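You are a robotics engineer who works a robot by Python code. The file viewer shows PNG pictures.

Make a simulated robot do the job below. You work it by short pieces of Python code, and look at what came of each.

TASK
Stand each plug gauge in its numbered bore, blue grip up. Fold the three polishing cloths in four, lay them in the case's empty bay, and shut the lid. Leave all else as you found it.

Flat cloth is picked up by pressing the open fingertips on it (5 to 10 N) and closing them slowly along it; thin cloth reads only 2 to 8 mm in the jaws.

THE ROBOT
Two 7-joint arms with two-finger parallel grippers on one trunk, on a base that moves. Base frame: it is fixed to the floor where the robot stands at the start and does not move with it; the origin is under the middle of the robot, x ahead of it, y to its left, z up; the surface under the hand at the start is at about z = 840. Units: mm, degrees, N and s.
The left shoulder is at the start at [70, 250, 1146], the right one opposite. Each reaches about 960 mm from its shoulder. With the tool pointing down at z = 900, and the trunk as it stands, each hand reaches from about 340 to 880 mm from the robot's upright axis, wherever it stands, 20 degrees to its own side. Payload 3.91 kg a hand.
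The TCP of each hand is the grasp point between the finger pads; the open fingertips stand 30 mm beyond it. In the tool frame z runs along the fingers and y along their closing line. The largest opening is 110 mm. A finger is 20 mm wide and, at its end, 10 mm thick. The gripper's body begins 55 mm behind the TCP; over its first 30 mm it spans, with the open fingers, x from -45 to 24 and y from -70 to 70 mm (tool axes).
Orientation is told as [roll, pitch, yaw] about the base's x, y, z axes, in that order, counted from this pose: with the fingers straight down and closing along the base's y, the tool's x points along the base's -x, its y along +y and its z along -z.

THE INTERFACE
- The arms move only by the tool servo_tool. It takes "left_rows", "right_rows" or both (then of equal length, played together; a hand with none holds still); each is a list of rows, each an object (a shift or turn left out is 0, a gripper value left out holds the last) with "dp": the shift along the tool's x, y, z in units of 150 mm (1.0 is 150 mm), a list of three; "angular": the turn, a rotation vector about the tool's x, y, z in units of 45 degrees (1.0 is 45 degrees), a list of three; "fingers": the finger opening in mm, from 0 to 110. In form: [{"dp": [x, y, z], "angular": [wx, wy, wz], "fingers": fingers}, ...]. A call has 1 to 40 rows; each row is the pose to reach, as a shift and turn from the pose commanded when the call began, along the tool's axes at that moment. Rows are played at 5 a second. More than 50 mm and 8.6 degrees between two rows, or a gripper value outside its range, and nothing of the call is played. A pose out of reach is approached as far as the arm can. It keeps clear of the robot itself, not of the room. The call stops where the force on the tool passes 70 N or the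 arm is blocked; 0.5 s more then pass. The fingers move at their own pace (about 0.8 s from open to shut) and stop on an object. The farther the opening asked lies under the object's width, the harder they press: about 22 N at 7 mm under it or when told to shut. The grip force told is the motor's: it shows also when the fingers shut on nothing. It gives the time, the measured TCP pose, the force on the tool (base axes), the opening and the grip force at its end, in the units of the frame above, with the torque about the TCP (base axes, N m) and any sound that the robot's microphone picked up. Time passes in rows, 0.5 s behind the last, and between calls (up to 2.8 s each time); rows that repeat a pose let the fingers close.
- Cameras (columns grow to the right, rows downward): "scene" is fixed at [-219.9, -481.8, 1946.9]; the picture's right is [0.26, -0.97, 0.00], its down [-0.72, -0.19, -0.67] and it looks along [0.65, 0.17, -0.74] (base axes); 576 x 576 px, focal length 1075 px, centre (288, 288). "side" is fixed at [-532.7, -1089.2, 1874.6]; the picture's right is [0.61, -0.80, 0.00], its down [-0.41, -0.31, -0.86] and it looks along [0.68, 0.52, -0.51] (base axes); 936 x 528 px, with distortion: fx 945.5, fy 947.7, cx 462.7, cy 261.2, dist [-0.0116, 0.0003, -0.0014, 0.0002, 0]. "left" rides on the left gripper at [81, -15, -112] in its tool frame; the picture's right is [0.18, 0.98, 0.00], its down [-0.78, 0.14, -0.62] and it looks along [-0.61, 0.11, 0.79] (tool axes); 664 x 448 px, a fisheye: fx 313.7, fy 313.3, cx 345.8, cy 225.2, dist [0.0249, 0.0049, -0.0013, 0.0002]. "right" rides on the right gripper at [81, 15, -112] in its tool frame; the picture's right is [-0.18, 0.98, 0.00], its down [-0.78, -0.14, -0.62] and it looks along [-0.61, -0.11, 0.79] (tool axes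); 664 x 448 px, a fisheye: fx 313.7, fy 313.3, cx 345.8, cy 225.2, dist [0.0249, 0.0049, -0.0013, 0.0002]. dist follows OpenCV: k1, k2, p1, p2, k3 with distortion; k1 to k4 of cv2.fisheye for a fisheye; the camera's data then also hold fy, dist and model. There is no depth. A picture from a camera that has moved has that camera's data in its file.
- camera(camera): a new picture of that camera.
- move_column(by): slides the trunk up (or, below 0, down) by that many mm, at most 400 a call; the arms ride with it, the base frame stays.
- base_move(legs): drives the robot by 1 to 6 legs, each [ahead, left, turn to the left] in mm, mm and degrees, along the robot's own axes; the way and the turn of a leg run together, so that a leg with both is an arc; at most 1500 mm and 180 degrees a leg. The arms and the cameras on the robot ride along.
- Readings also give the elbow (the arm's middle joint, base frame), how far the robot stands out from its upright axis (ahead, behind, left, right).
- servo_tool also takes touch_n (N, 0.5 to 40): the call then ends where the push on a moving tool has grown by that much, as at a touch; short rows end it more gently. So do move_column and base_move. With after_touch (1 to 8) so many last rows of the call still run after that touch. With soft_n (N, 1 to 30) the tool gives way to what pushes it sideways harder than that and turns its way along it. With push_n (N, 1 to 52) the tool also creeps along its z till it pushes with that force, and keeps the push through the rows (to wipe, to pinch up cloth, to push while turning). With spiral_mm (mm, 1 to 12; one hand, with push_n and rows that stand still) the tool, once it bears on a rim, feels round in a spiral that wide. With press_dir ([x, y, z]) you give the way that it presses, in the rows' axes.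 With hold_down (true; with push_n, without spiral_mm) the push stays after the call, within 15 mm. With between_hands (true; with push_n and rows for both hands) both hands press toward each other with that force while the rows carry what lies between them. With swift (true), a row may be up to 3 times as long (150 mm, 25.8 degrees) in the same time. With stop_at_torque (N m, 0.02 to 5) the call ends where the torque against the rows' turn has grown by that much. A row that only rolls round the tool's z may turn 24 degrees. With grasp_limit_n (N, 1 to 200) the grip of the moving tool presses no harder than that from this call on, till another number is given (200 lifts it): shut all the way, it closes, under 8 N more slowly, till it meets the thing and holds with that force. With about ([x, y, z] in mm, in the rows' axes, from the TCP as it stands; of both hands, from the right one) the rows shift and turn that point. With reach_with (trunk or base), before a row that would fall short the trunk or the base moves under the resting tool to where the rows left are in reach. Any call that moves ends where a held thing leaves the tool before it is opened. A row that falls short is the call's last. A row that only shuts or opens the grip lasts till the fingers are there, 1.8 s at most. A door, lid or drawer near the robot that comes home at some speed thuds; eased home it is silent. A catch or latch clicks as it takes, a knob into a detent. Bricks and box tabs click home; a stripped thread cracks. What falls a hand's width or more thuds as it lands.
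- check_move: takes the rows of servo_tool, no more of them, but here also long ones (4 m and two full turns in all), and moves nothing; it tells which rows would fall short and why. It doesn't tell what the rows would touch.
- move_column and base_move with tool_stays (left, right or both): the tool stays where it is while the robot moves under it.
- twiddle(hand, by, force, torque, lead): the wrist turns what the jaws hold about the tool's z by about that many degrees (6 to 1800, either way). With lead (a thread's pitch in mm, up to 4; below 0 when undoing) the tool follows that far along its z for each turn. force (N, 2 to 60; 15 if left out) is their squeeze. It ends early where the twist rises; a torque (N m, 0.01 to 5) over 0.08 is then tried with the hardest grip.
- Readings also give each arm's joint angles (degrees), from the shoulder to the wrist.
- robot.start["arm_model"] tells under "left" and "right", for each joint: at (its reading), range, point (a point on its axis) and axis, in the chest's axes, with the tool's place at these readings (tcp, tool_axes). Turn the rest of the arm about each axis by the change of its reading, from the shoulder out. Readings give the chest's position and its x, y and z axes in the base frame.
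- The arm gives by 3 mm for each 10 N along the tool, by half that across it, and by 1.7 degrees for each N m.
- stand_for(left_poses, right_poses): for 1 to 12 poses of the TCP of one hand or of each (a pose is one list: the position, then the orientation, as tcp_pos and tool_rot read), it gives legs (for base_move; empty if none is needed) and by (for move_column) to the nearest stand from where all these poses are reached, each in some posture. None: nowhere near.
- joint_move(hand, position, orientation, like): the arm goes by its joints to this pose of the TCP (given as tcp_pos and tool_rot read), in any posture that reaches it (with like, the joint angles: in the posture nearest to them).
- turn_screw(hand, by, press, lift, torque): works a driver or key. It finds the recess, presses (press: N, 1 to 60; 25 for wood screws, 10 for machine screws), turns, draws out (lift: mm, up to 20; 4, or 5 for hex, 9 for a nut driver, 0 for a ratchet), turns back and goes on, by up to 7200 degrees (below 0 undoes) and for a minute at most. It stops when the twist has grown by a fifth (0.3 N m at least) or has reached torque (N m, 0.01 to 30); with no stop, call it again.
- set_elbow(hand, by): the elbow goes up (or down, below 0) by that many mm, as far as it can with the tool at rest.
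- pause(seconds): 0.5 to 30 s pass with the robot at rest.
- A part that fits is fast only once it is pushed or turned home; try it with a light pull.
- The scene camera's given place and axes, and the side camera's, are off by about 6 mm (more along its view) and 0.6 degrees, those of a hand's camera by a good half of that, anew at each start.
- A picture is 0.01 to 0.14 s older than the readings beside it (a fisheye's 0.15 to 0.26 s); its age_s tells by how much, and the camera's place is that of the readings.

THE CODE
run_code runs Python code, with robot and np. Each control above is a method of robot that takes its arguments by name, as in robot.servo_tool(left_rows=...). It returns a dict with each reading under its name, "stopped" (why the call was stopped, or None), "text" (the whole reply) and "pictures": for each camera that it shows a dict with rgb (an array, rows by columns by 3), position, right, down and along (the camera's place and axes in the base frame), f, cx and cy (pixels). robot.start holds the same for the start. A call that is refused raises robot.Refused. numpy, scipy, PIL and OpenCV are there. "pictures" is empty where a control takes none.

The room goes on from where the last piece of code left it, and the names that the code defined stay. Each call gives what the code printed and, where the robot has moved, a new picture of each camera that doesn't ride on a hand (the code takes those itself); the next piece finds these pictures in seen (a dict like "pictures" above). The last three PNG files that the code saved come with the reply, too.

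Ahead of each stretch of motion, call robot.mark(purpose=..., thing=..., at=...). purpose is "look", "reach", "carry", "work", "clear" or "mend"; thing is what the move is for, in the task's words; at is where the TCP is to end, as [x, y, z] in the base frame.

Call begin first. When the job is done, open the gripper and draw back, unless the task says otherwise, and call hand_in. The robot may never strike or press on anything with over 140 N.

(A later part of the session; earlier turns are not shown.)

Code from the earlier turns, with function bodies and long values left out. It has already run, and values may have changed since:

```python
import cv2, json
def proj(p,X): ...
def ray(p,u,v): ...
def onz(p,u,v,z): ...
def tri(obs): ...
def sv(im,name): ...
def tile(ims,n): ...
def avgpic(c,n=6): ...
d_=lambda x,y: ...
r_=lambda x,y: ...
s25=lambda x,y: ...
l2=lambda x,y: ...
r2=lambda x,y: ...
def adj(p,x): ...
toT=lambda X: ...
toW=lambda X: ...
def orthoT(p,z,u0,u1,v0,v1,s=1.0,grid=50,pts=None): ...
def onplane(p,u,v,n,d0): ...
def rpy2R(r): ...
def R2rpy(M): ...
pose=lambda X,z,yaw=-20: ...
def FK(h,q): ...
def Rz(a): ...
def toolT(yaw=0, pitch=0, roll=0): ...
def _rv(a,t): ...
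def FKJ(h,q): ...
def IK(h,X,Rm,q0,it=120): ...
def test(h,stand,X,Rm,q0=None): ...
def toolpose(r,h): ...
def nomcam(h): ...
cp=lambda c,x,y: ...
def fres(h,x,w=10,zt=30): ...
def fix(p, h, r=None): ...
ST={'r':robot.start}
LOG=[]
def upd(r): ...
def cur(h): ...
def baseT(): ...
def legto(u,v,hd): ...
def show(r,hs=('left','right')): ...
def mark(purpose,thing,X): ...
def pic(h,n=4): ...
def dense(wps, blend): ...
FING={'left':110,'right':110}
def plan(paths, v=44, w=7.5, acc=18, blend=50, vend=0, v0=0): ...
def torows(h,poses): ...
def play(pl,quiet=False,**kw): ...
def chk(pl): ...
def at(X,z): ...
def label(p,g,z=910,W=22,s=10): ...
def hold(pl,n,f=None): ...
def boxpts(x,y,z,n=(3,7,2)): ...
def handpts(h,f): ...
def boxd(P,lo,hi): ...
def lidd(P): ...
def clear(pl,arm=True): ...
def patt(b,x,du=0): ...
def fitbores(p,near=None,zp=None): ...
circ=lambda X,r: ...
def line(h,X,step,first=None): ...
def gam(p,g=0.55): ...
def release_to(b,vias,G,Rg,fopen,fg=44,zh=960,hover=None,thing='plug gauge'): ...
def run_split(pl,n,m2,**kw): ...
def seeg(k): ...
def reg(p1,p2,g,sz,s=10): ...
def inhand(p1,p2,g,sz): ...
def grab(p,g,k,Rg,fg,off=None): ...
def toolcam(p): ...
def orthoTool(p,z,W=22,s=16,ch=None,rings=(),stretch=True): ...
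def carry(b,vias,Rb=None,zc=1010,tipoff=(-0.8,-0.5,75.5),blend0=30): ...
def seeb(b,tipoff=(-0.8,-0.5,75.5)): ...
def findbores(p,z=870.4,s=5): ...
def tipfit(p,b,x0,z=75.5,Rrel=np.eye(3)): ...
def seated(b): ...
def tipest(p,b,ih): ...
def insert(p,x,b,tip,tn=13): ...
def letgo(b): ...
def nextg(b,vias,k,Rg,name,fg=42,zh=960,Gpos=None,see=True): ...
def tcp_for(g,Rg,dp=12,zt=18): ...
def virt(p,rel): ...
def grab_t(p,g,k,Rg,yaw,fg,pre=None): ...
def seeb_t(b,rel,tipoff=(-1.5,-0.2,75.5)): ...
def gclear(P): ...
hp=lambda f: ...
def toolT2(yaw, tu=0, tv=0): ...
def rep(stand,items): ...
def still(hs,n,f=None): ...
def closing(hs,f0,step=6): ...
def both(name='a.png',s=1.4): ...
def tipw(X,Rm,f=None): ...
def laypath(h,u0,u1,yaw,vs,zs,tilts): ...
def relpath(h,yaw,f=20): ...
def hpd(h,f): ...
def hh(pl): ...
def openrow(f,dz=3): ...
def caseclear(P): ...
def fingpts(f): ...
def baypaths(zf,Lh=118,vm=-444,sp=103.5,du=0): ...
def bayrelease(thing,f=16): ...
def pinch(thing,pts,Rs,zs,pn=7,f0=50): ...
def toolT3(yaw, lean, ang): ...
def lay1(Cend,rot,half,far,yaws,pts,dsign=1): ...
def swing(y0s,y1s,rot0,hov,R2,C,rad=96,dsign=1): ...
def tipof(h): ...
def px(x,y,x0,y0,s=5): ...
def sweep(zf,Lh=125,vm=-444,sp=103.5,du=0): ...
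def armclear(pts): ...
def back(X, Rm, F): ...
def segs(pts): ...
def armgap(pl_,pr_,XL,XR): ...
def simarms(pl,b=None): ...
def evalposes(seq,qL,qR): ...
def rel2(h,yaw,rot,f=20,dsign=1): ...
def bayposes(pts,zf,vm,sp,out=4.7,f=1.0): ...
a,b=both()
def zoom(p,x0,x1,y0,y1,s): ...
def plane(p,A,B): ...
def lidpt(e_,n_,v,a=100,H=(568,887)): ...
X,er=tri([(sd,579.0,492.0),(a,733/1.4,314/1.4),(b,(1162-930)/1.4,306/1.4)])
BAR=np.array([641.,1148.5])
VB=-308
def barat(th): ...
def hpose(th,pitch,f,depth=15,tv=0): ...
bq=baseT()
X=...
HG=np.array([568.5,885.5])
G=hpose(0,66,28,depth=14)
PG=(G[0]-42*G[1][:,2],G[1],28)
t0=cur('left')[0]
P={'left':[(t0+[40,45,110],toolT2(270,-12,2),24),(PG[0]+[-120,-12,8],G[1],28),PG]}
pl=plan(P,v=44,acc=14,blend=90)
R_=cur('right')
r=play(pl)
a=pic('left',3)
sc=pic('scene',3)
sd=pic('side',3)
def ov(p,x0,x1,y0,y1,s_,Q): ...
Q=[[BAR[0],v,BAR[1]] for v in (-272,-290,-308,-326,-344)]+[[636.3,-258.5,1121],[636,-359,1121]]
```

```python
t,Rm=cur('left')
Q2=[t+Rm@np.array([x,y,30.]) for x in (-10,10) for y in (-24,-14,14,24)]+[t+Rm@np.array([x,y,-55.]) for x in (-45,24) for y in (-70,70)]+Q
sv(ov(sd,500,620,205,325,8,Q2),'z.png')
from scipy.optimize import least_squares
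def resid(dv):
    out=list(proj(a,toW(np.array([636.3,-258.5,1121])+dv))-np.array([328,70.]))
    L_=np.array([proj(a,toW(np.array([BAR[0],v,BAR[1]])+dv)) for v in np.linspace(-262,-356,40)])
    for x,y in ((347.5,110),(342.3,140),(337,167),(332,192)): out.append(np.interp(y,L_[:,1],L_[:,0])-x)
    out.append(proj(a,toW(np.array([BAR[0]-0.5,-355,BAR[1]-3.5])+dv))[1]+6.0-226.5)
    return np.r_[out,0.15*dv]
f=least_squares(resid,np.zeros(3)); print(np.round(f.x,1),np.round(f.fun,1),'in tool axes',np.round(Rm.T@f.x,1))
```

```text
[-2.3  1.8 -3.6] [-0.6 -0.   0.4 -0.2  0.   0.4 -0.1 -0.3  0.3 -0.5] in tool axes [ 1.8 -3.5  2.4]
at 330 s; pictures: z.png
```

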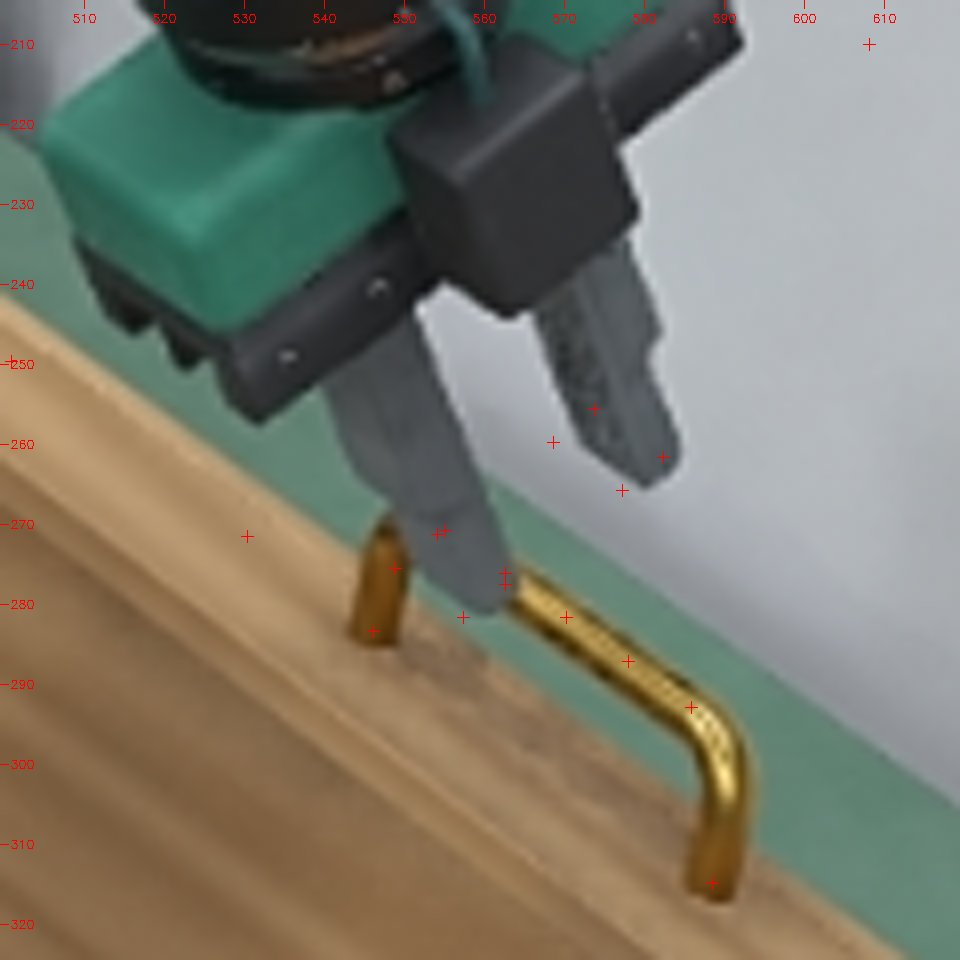

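```python
OFF=f.x.copy()
def hp(th,f_,depth=14):
    k=np.clip(th/100,0,1); X,Rm,_=hpose(th,66+(45-66)*k,f_,depth); return (X+OFF*(1-k),Rm,f_)
G=hp(0,27)
pl=plan({'left':[G]},v=14,acc=8); pl['left']+=[(G[0],G[1],0)]
mark('reach','lid of the case',G[0])
r=play(pl,grasp_limit_n=12)
a=pic('left',3); sd=pic('side',3)
sv(tile([zoom(a,230,470,40,280,4),zoom(sd,510,630,215,335,8)],2),'a.png')
```

```text
t=332.9 stopped=None
 left: T[ 632.1 -306.5 1159.2] rpy[ 24.4   0.2 -90.1] F[ 0.3 -0.3  1. ] M[-0.01, -0.06, -0.02] w=9.9 g=13.5 q[100, 20, -74, 45, -100, 85, 96] el[ 199. -290. 1213.] chest z 1144.5 ["left joints allow a turn about the tool's z of: [260.0, -80.0]"]
at 333 s; pictures: scene, side, a.png
```

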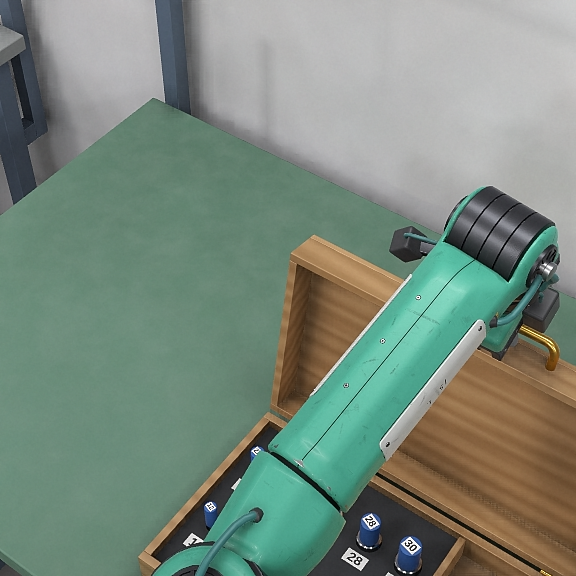

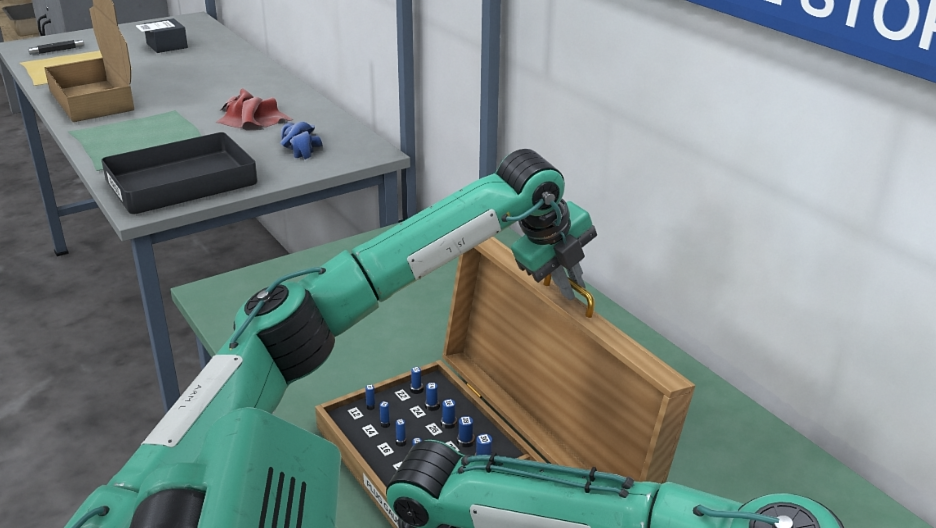

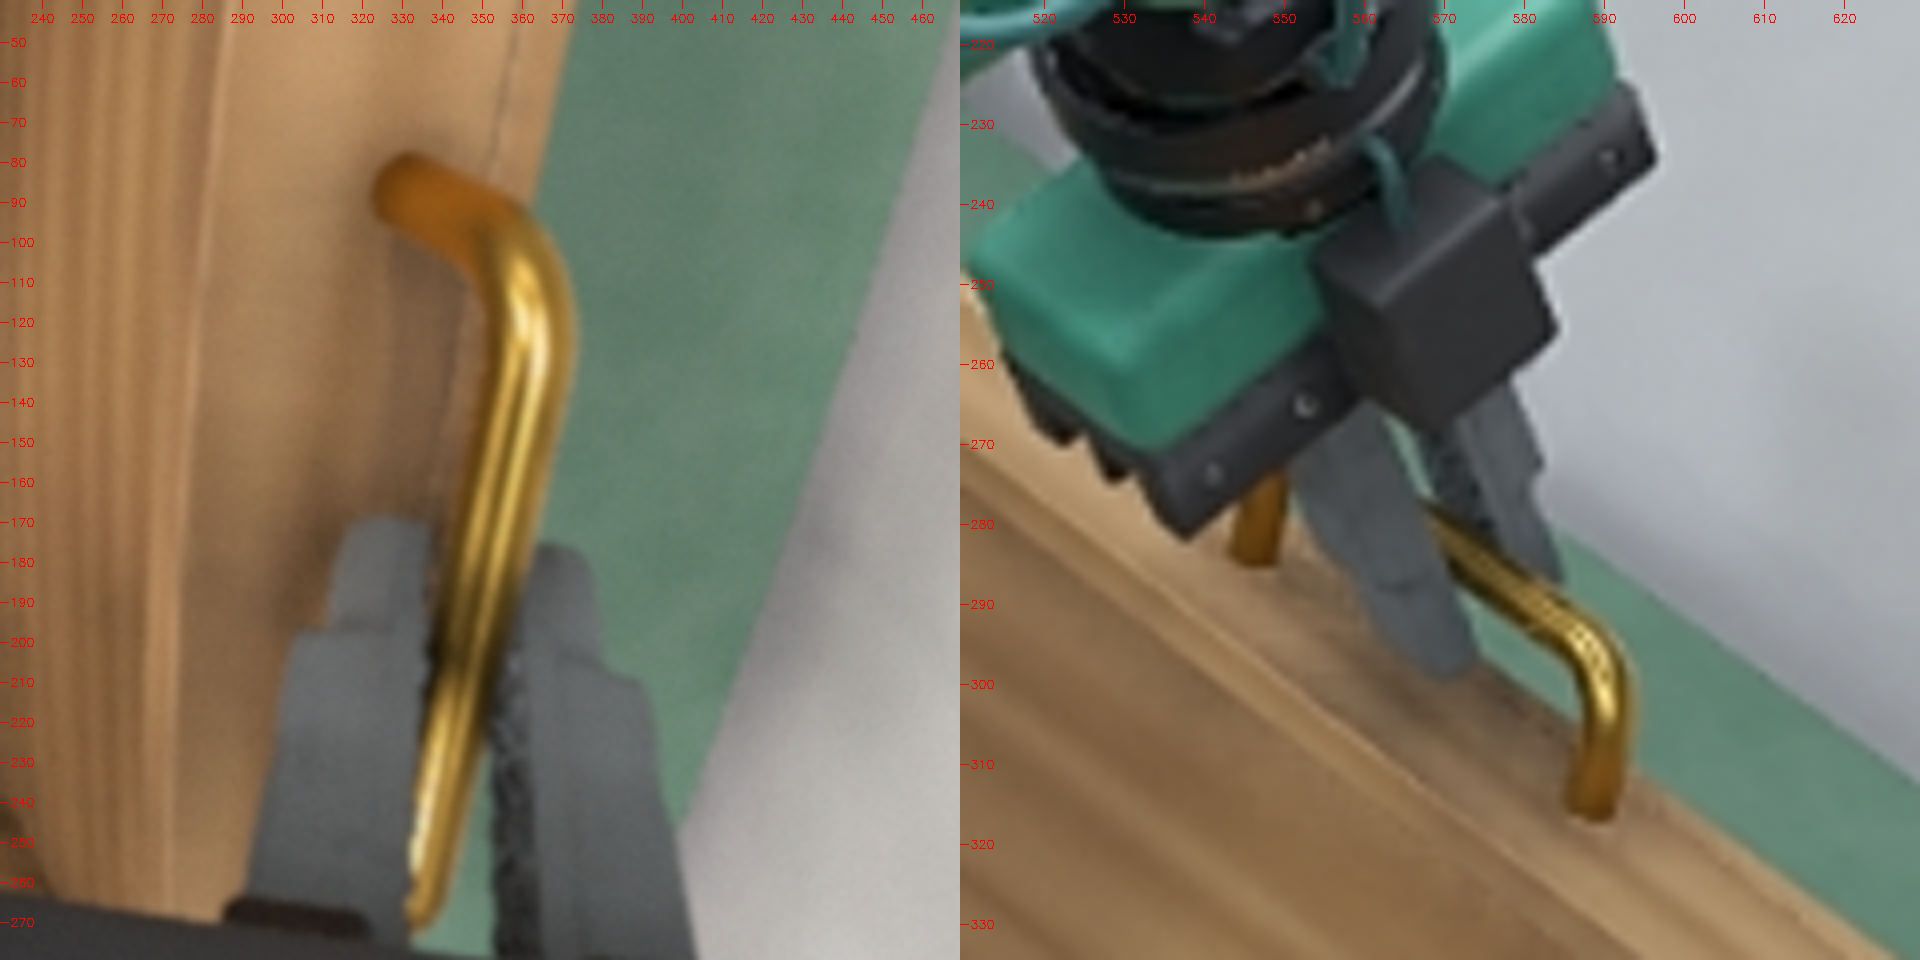

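```python
def arcrows(th0,th1,v,acc):
    L_=abs(th1-th0)*np.pi/180*273; s=np.linspace(0,L_,400); mid=(s[1:]+s[:-1])/2
    vv=np.minimum(v,np.minimum(np.sqrt(2*acc*mid),np.sqrt(2*acc*(L_-mid)))); T=np.r_[0,np.cumsum(np.diff(s)/vv)]; N=int(np.ceil(T[-1]))
    return {'left':[hp(th0+(th1-th0)*np.interp(k*T[-1]/N,T,s)/L_,0) for k in range(1,N+1)]}
full=arcrows(0,100,24,8); r=chk(full); o=simarms(full); assert 'every row' in r['text']
pl=arcrows(0,55,24,7)
mark('work','lid of the case',hp(100,0)[0])
r=play(pl)
print(r['text'][-300:])
a=pic('left',3); sd=pic('side',3)
sv(tile([zoom(a,230,470,40,280,4),zoom(sd,380,620,230,470,4)],2),'a.png')
```

```text
23 rows: every row is in reach
{'left': [75, 81, -90, 132, -135, 46, 140]}
t=336.3 stopped=None
 left: T[ 383.7 -307.7 1107.1] rpy[ 35.5  -0.1 -89.9] F[-1.3  2.  -0.9] M[-0.05, 0.01, 0.05] w=9.9 g=13.6 q[89, 62, -70, 113, -102, 78, 123] el[ -33. -132. 1147.] chest z 1143.6 ["left joints allow a turn about the tool's z of: [290.0, -50.0]"]
about the tool's z of: [290.0, -50.0]
trunk travel left (down, up): [-579.0, 361.0]
robot x, y, heading: [-364.7, -700.4, -1.6]
stands out: [650.0, 290.0, 670.0, 330.0]
chest position: [-362.8, -696.9, 1143.6]
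chest axes: [[0.9997, -0.0239, -0.0038], [0.0239, 0.9997, -0.0019], [0.0039, 0.0018, 1.0]]
at 336 s; pictures: scene, side, a.png
```

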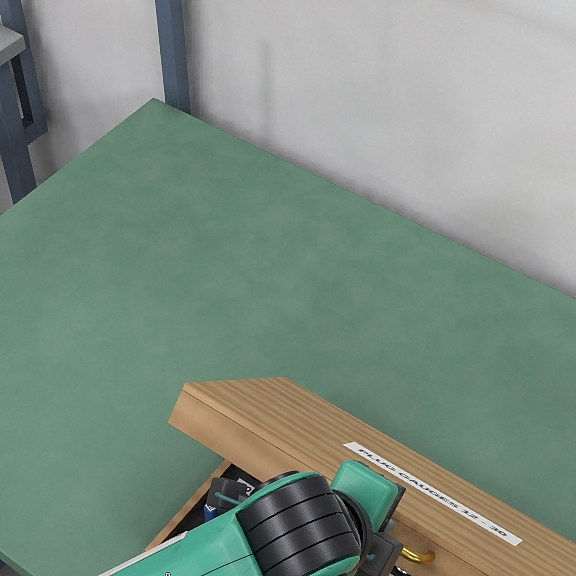

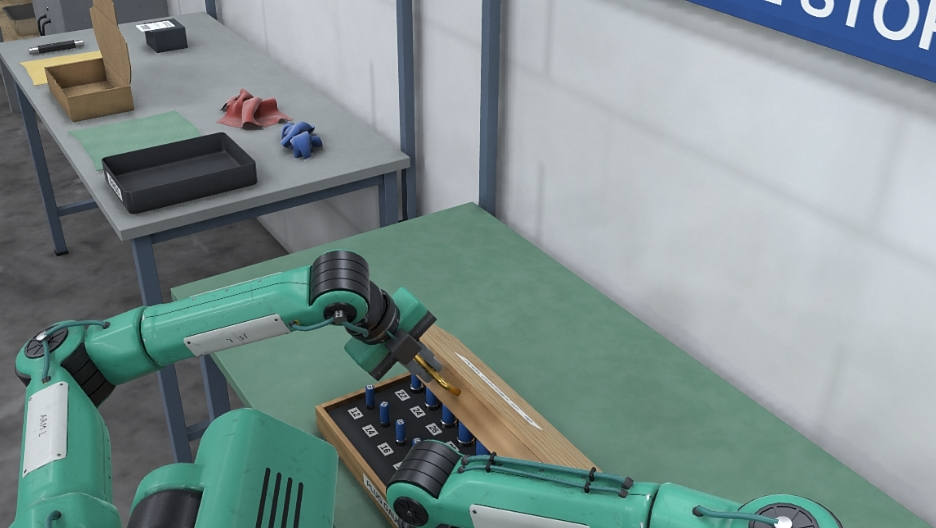

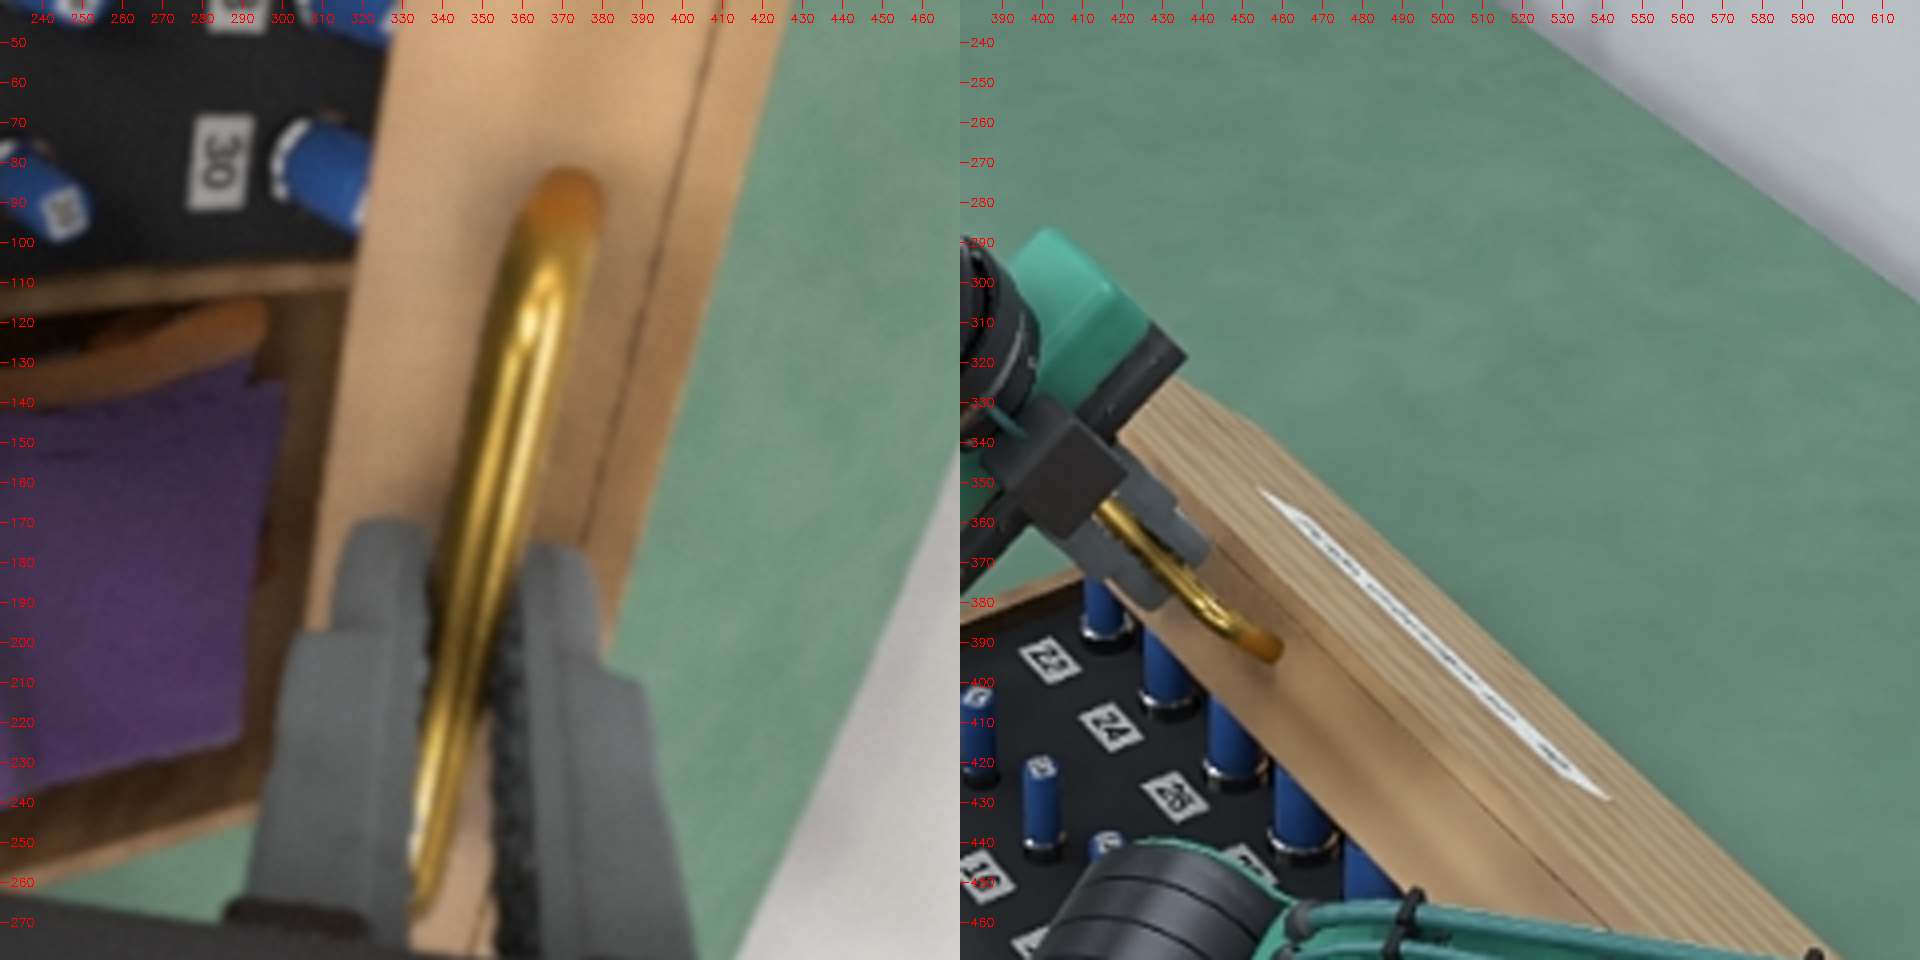

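```python
b_last=pic('right',3); a_last=a
pl=arcrows(55,96,22,6)
r=play(pl)
F0=np.array(r['left_wrist_force'])
assert r['stopped'] is None and np.linalg.norm(F0)<12
pl={'left':[hp(th,0) for th in np.arange(96.8,102.5,0.8)]}
r=play(pl,touch_n=7)
print(r['text'][:260])
a=pic('left',3); sd=pic('side',3); b=pic('right',3)
sv(tile([cv2.resize(q['rgb'],None,fx=1.4,fy=1.4,interpolation=cv2.INTER_CUBIC) for q in (a,b)],2),'a.png')
sv(zoom(sd,290,660,300,528,5),'s.png')
```

```text
t=339.2 stopped=None
 left: T[ 287.9 -307.7  941.9] rpy[ 44.1  -0.2 -89.7] F[-1.7  3.3 -2.6] M[-0.16, 0.02, -0.02] w=9.9 g=13.0 q[67, 80, -77, 132, -129, 50, 136] el[-166. -126. 1114.] chest z 1143.4 ["left joints allow a turn about the tool's z of: [310.0, -40.0]"]
t=341.2 stopped=stopped in row 7 (left hand): the force on the tool changed by as much as was asked; the commanded pose now lies on the row's line, as far along as the tool got
 left: T[ 285.4 -307.4  922.9] rpy[ 45.1  -0.4 -90. ] F[-2.2  2.5  0.8] M[-0.12, 0.02, 0.04] w=9.9 g=13.4 q[64, 80, -78, 132, -134, 47, 137] el[-170. -127. 1110.] chest z 1143.4 ["left joints allow a turn about the tool's z of: [310.0, -40.0]", "stopped in row 7 (left hand): the force on the tool changed by as much as was asked; the commanded pose now lies on the row's line, as far along as the tool got"]
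t: 341.2
left_tcp_pos: [163.0, -386.5, 922.9]
left_tool_rot: [45.1, -0.4, -110.0]
left_wrist_force: [-1.2, 3.1, 0.8]
left_torque: [-0.11, 0.06, 0.04]
left_width: 9.9
left_finger_force: 13.4
left_joint angles: [64.2, 80.5, -78.1, 131.7, -133.7, 46.9, 137.4]
lef
at 341 s; pictures: scene, side, a.png, s.png
```

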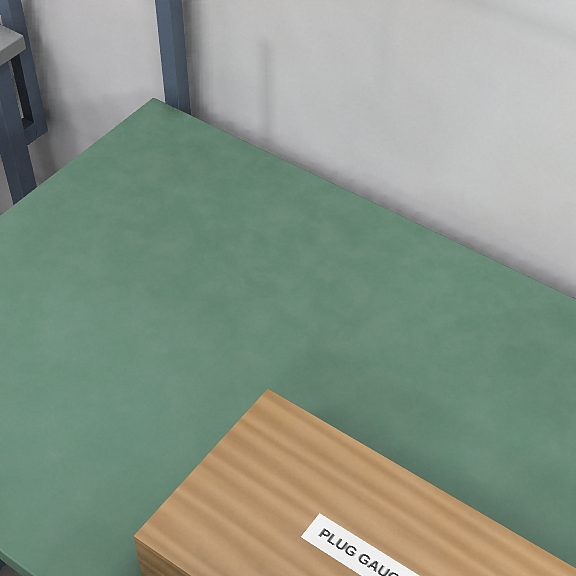

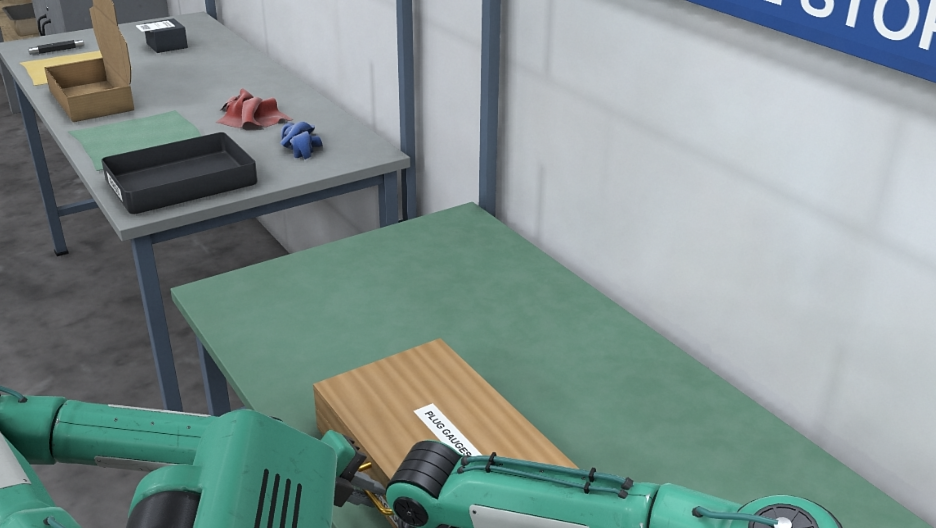

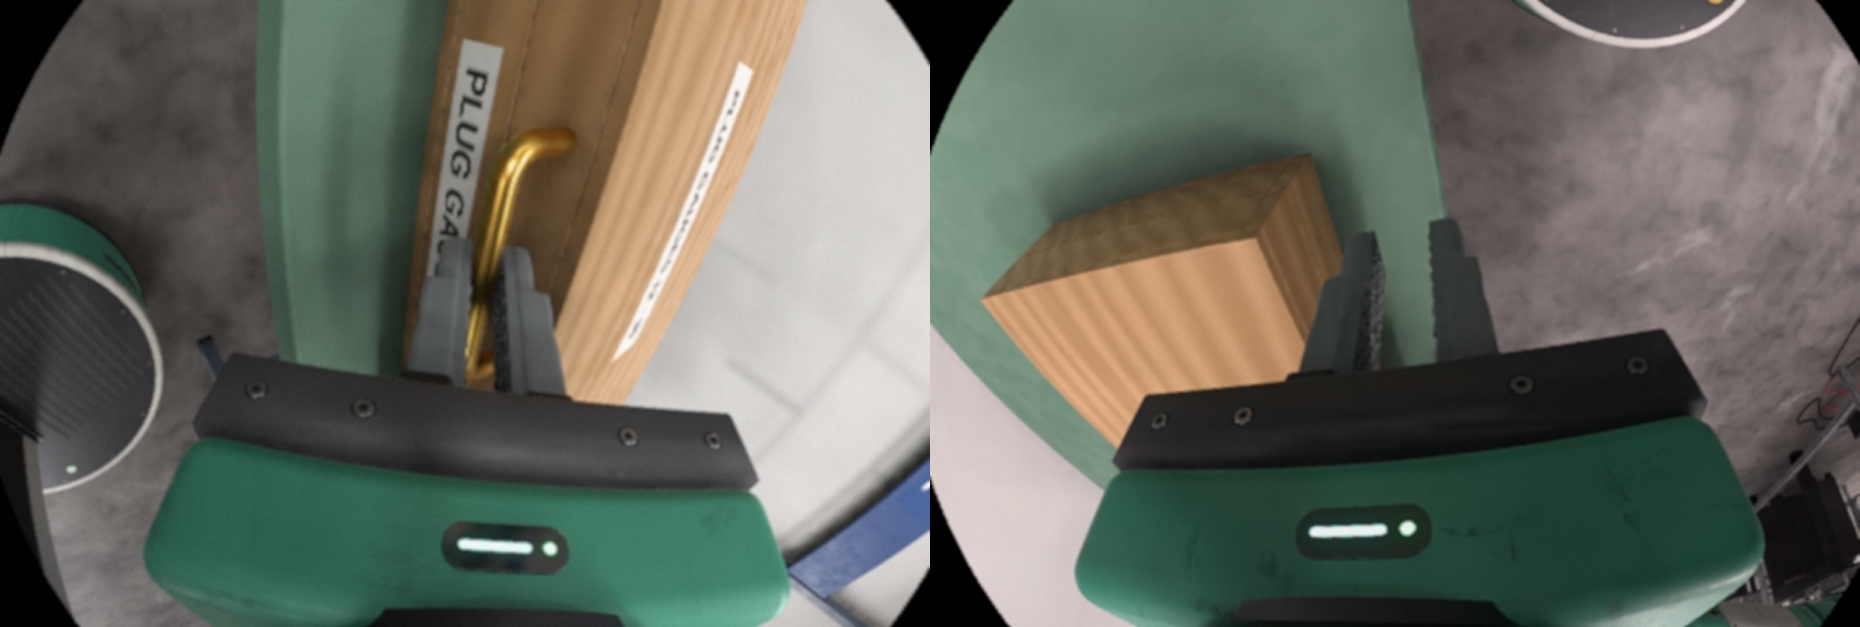

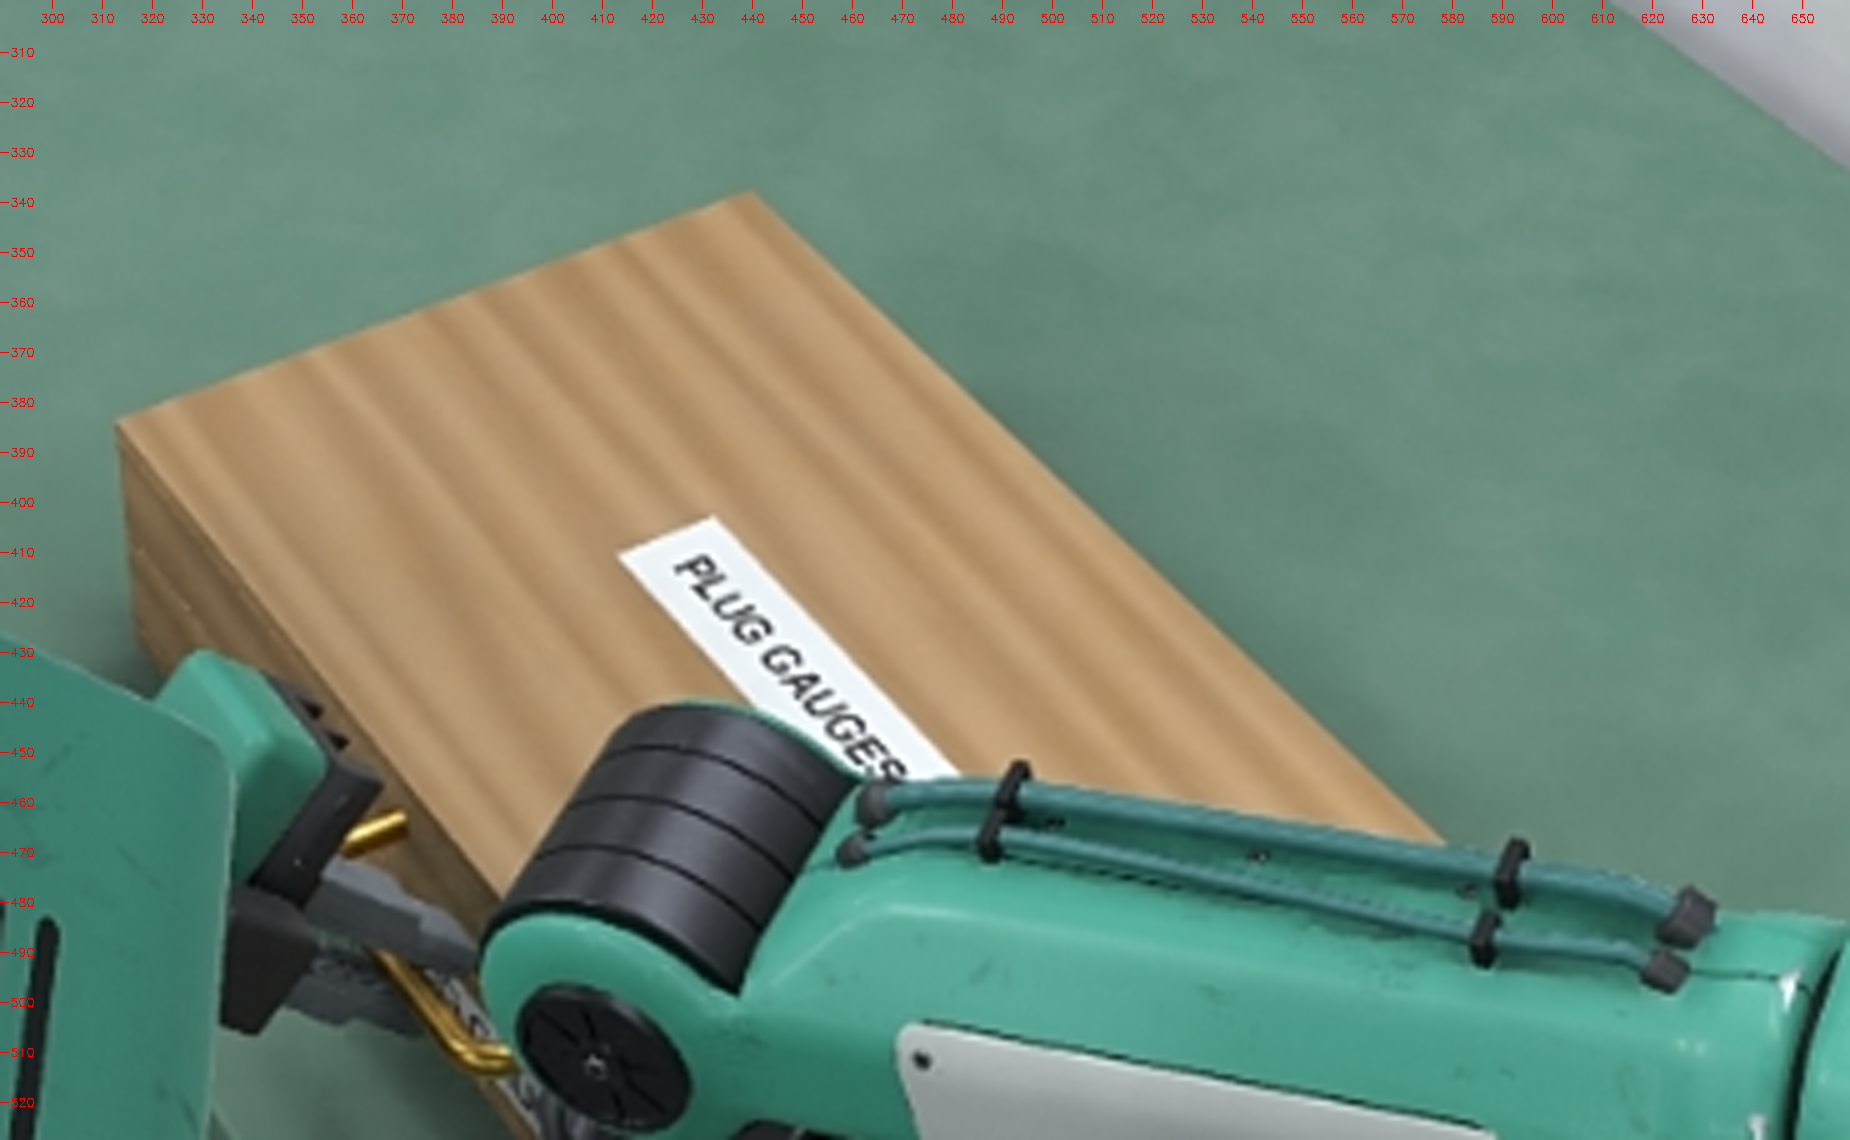

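```python
print([l for t_ in LOG[-3:] for l in t_.split('\n') if 'sound' in l.lower() or 'heard' in l.lower() or 'thud' in l.lower() or 'click' in l.lower()])
t,Rm=cur('left'); tr_,Rr=cur('right')
FING['left']=21
P={'left':[(t-30*Rm[:,2],Rm,21),(t+[-35,12,75],toolT2(270,-36,0),50),(t+[-35,25,135],toolT2(270,-26,0),80)],
   'right':[(tr_+[0,-4,12],Rr,24),(tr_+[-2,-20,48],Rr,52),(tr_+[-4,-38,88],Rr,80)]}
pl=plan(P,v=28,acc=10,blend=18)
pl['left']=[(t-1.5*Rm[:,2],Rm,21)]+pl['left']; pl['right']=[(tr_+[0,0,1],Rr,18)]+pl['right']
o=simarms(pl); hh(pl); r=chk(pl); assert 'every row' in r['text']
mark('clear','lid of the case',pl['left'][-1][0])
r=play(pl)
a,b=both()
sd=pic('side',3); sv(zoom(sd,290,660,300,528,5),'s.png')
```

```text
[]
arm-arm [253, 254, 257, 266, 277, 289, 300, 307, 310]
{'left': [82, 79, -66, 127, -94, 81, 120], 'right': [113, 11, -94, 114, 105, -79, 30]}
hand-hand [155, 156, 158, 167, 180, 194, 207, 215, 218]
9 rows: every row is in reach
t=344.3 stopped=None
 left: T[ 250.5 -284.9 1058. ] rpy[ 25.8   0.5 -90.3] F[-0.9  0.7  0.6] M[-0.09, -0.07, -0.04] w=80.1 g=0.0 q[81, 79, -64, 127, -94, 82, 119] el[-153. -124. 1137.]
 right: T[ 254.5 -585.5 1060.8] rpy[-4.7 -4.2 90.7] F[-0.2 -0.2  0.2] M[0.02, -0.0, -0.02] w=80.6 g=0.0 q[110, 10, -91, 114, 103, -83, 31] el[ 409. -929. 1282.] chest z 1143.6 ["left joints allow a turn about the tool's z of: [290.0, -50.0]", "right joints allow a turn about the tool's z of: [180.0, -200.0]"]
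at 344 s; pictures: scene, side, a.png, s.png
```

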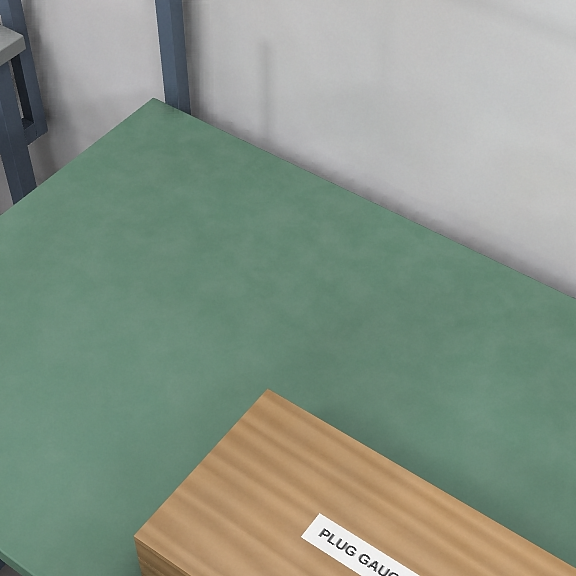

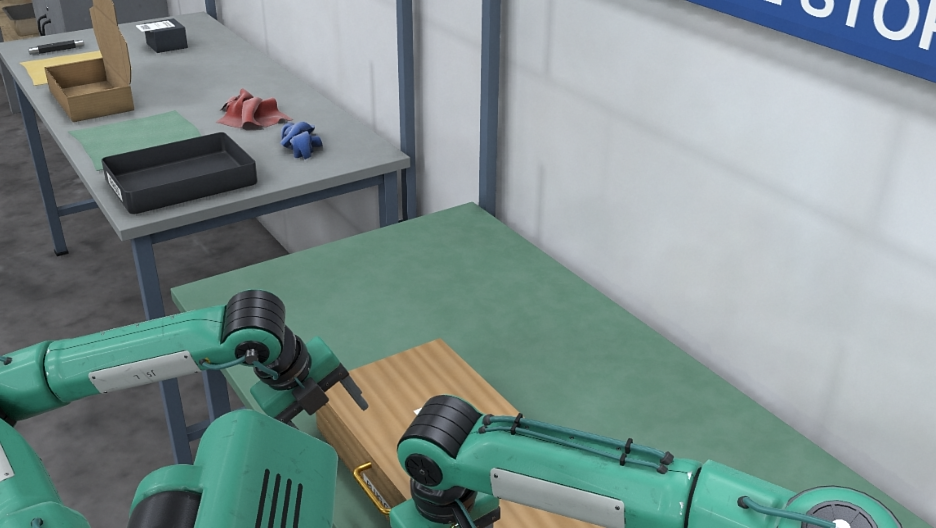

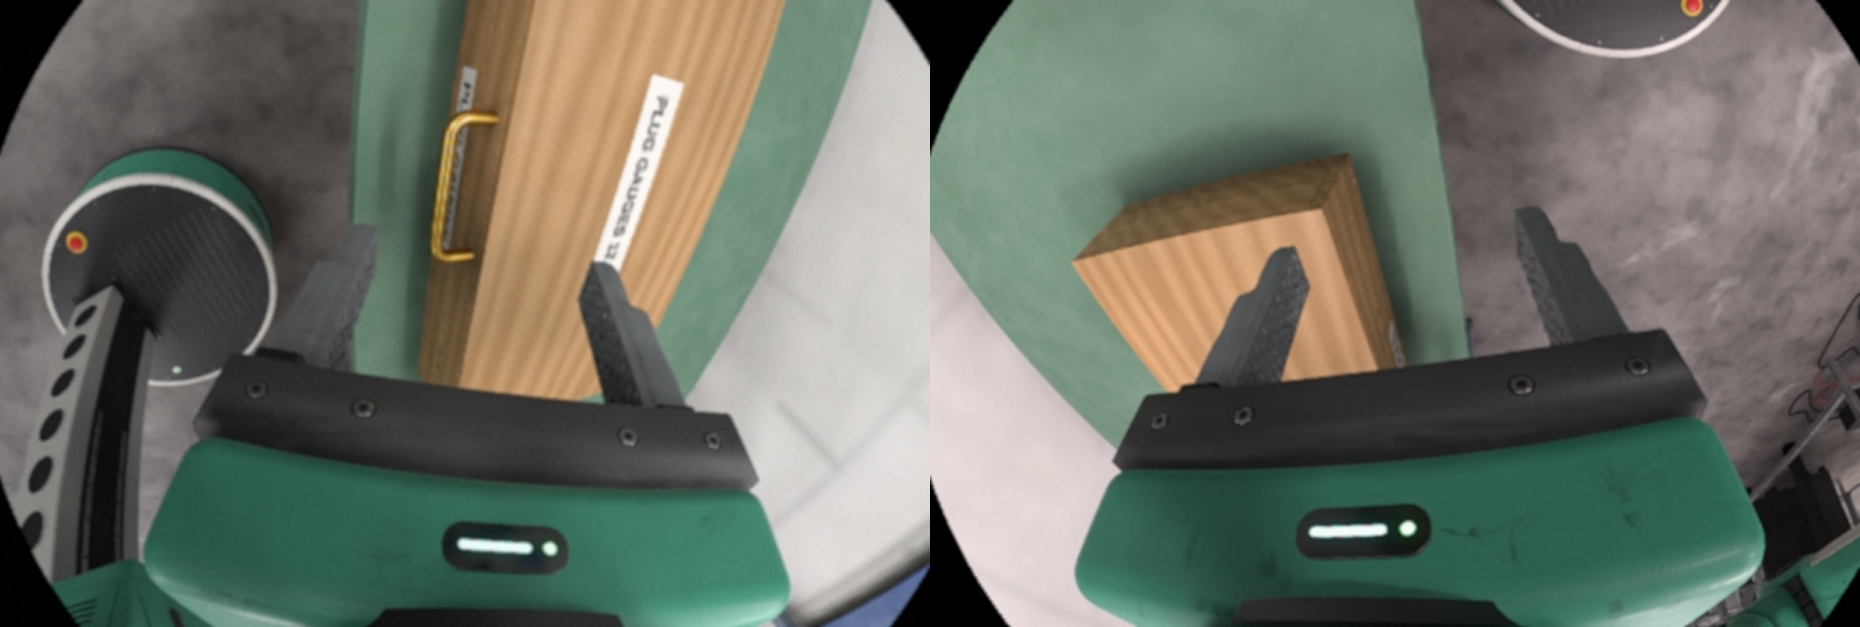

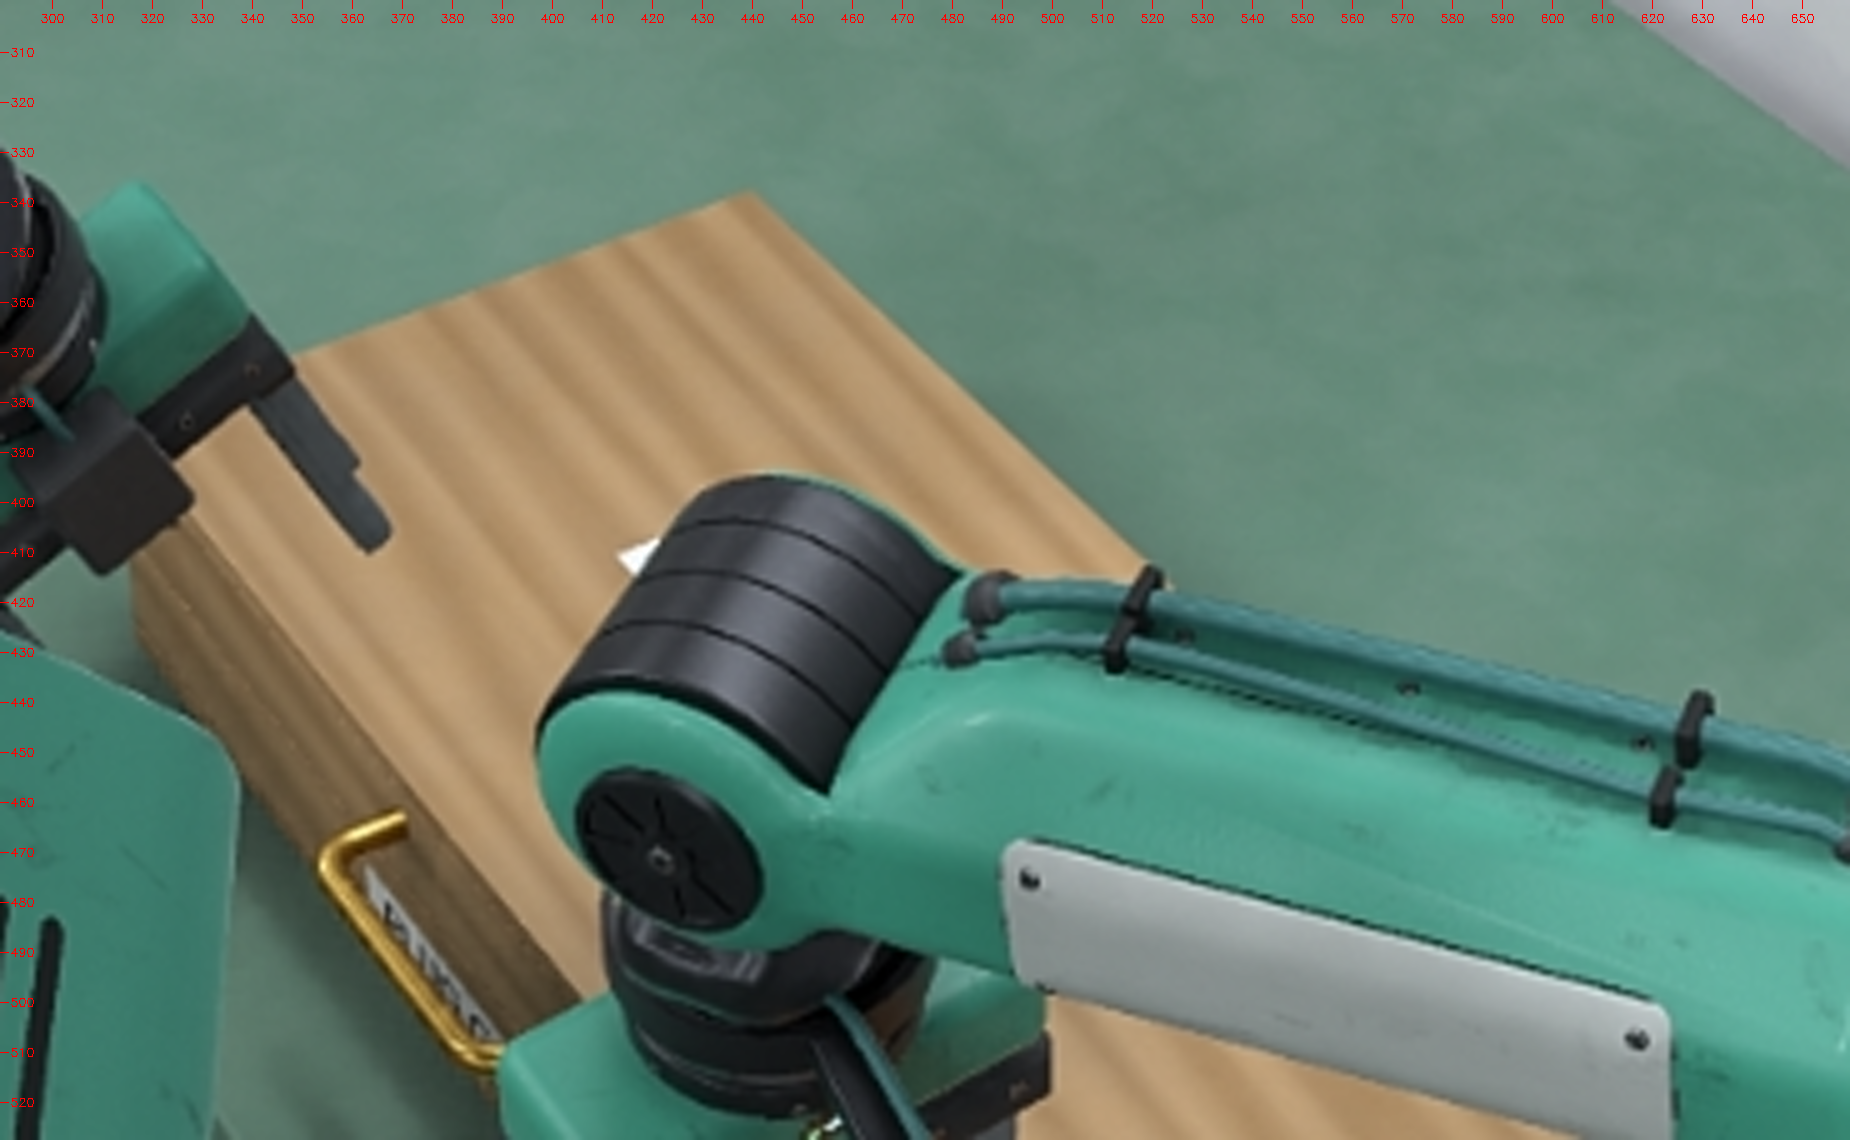

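Request:
hand_in()

```text
Handed in.
```

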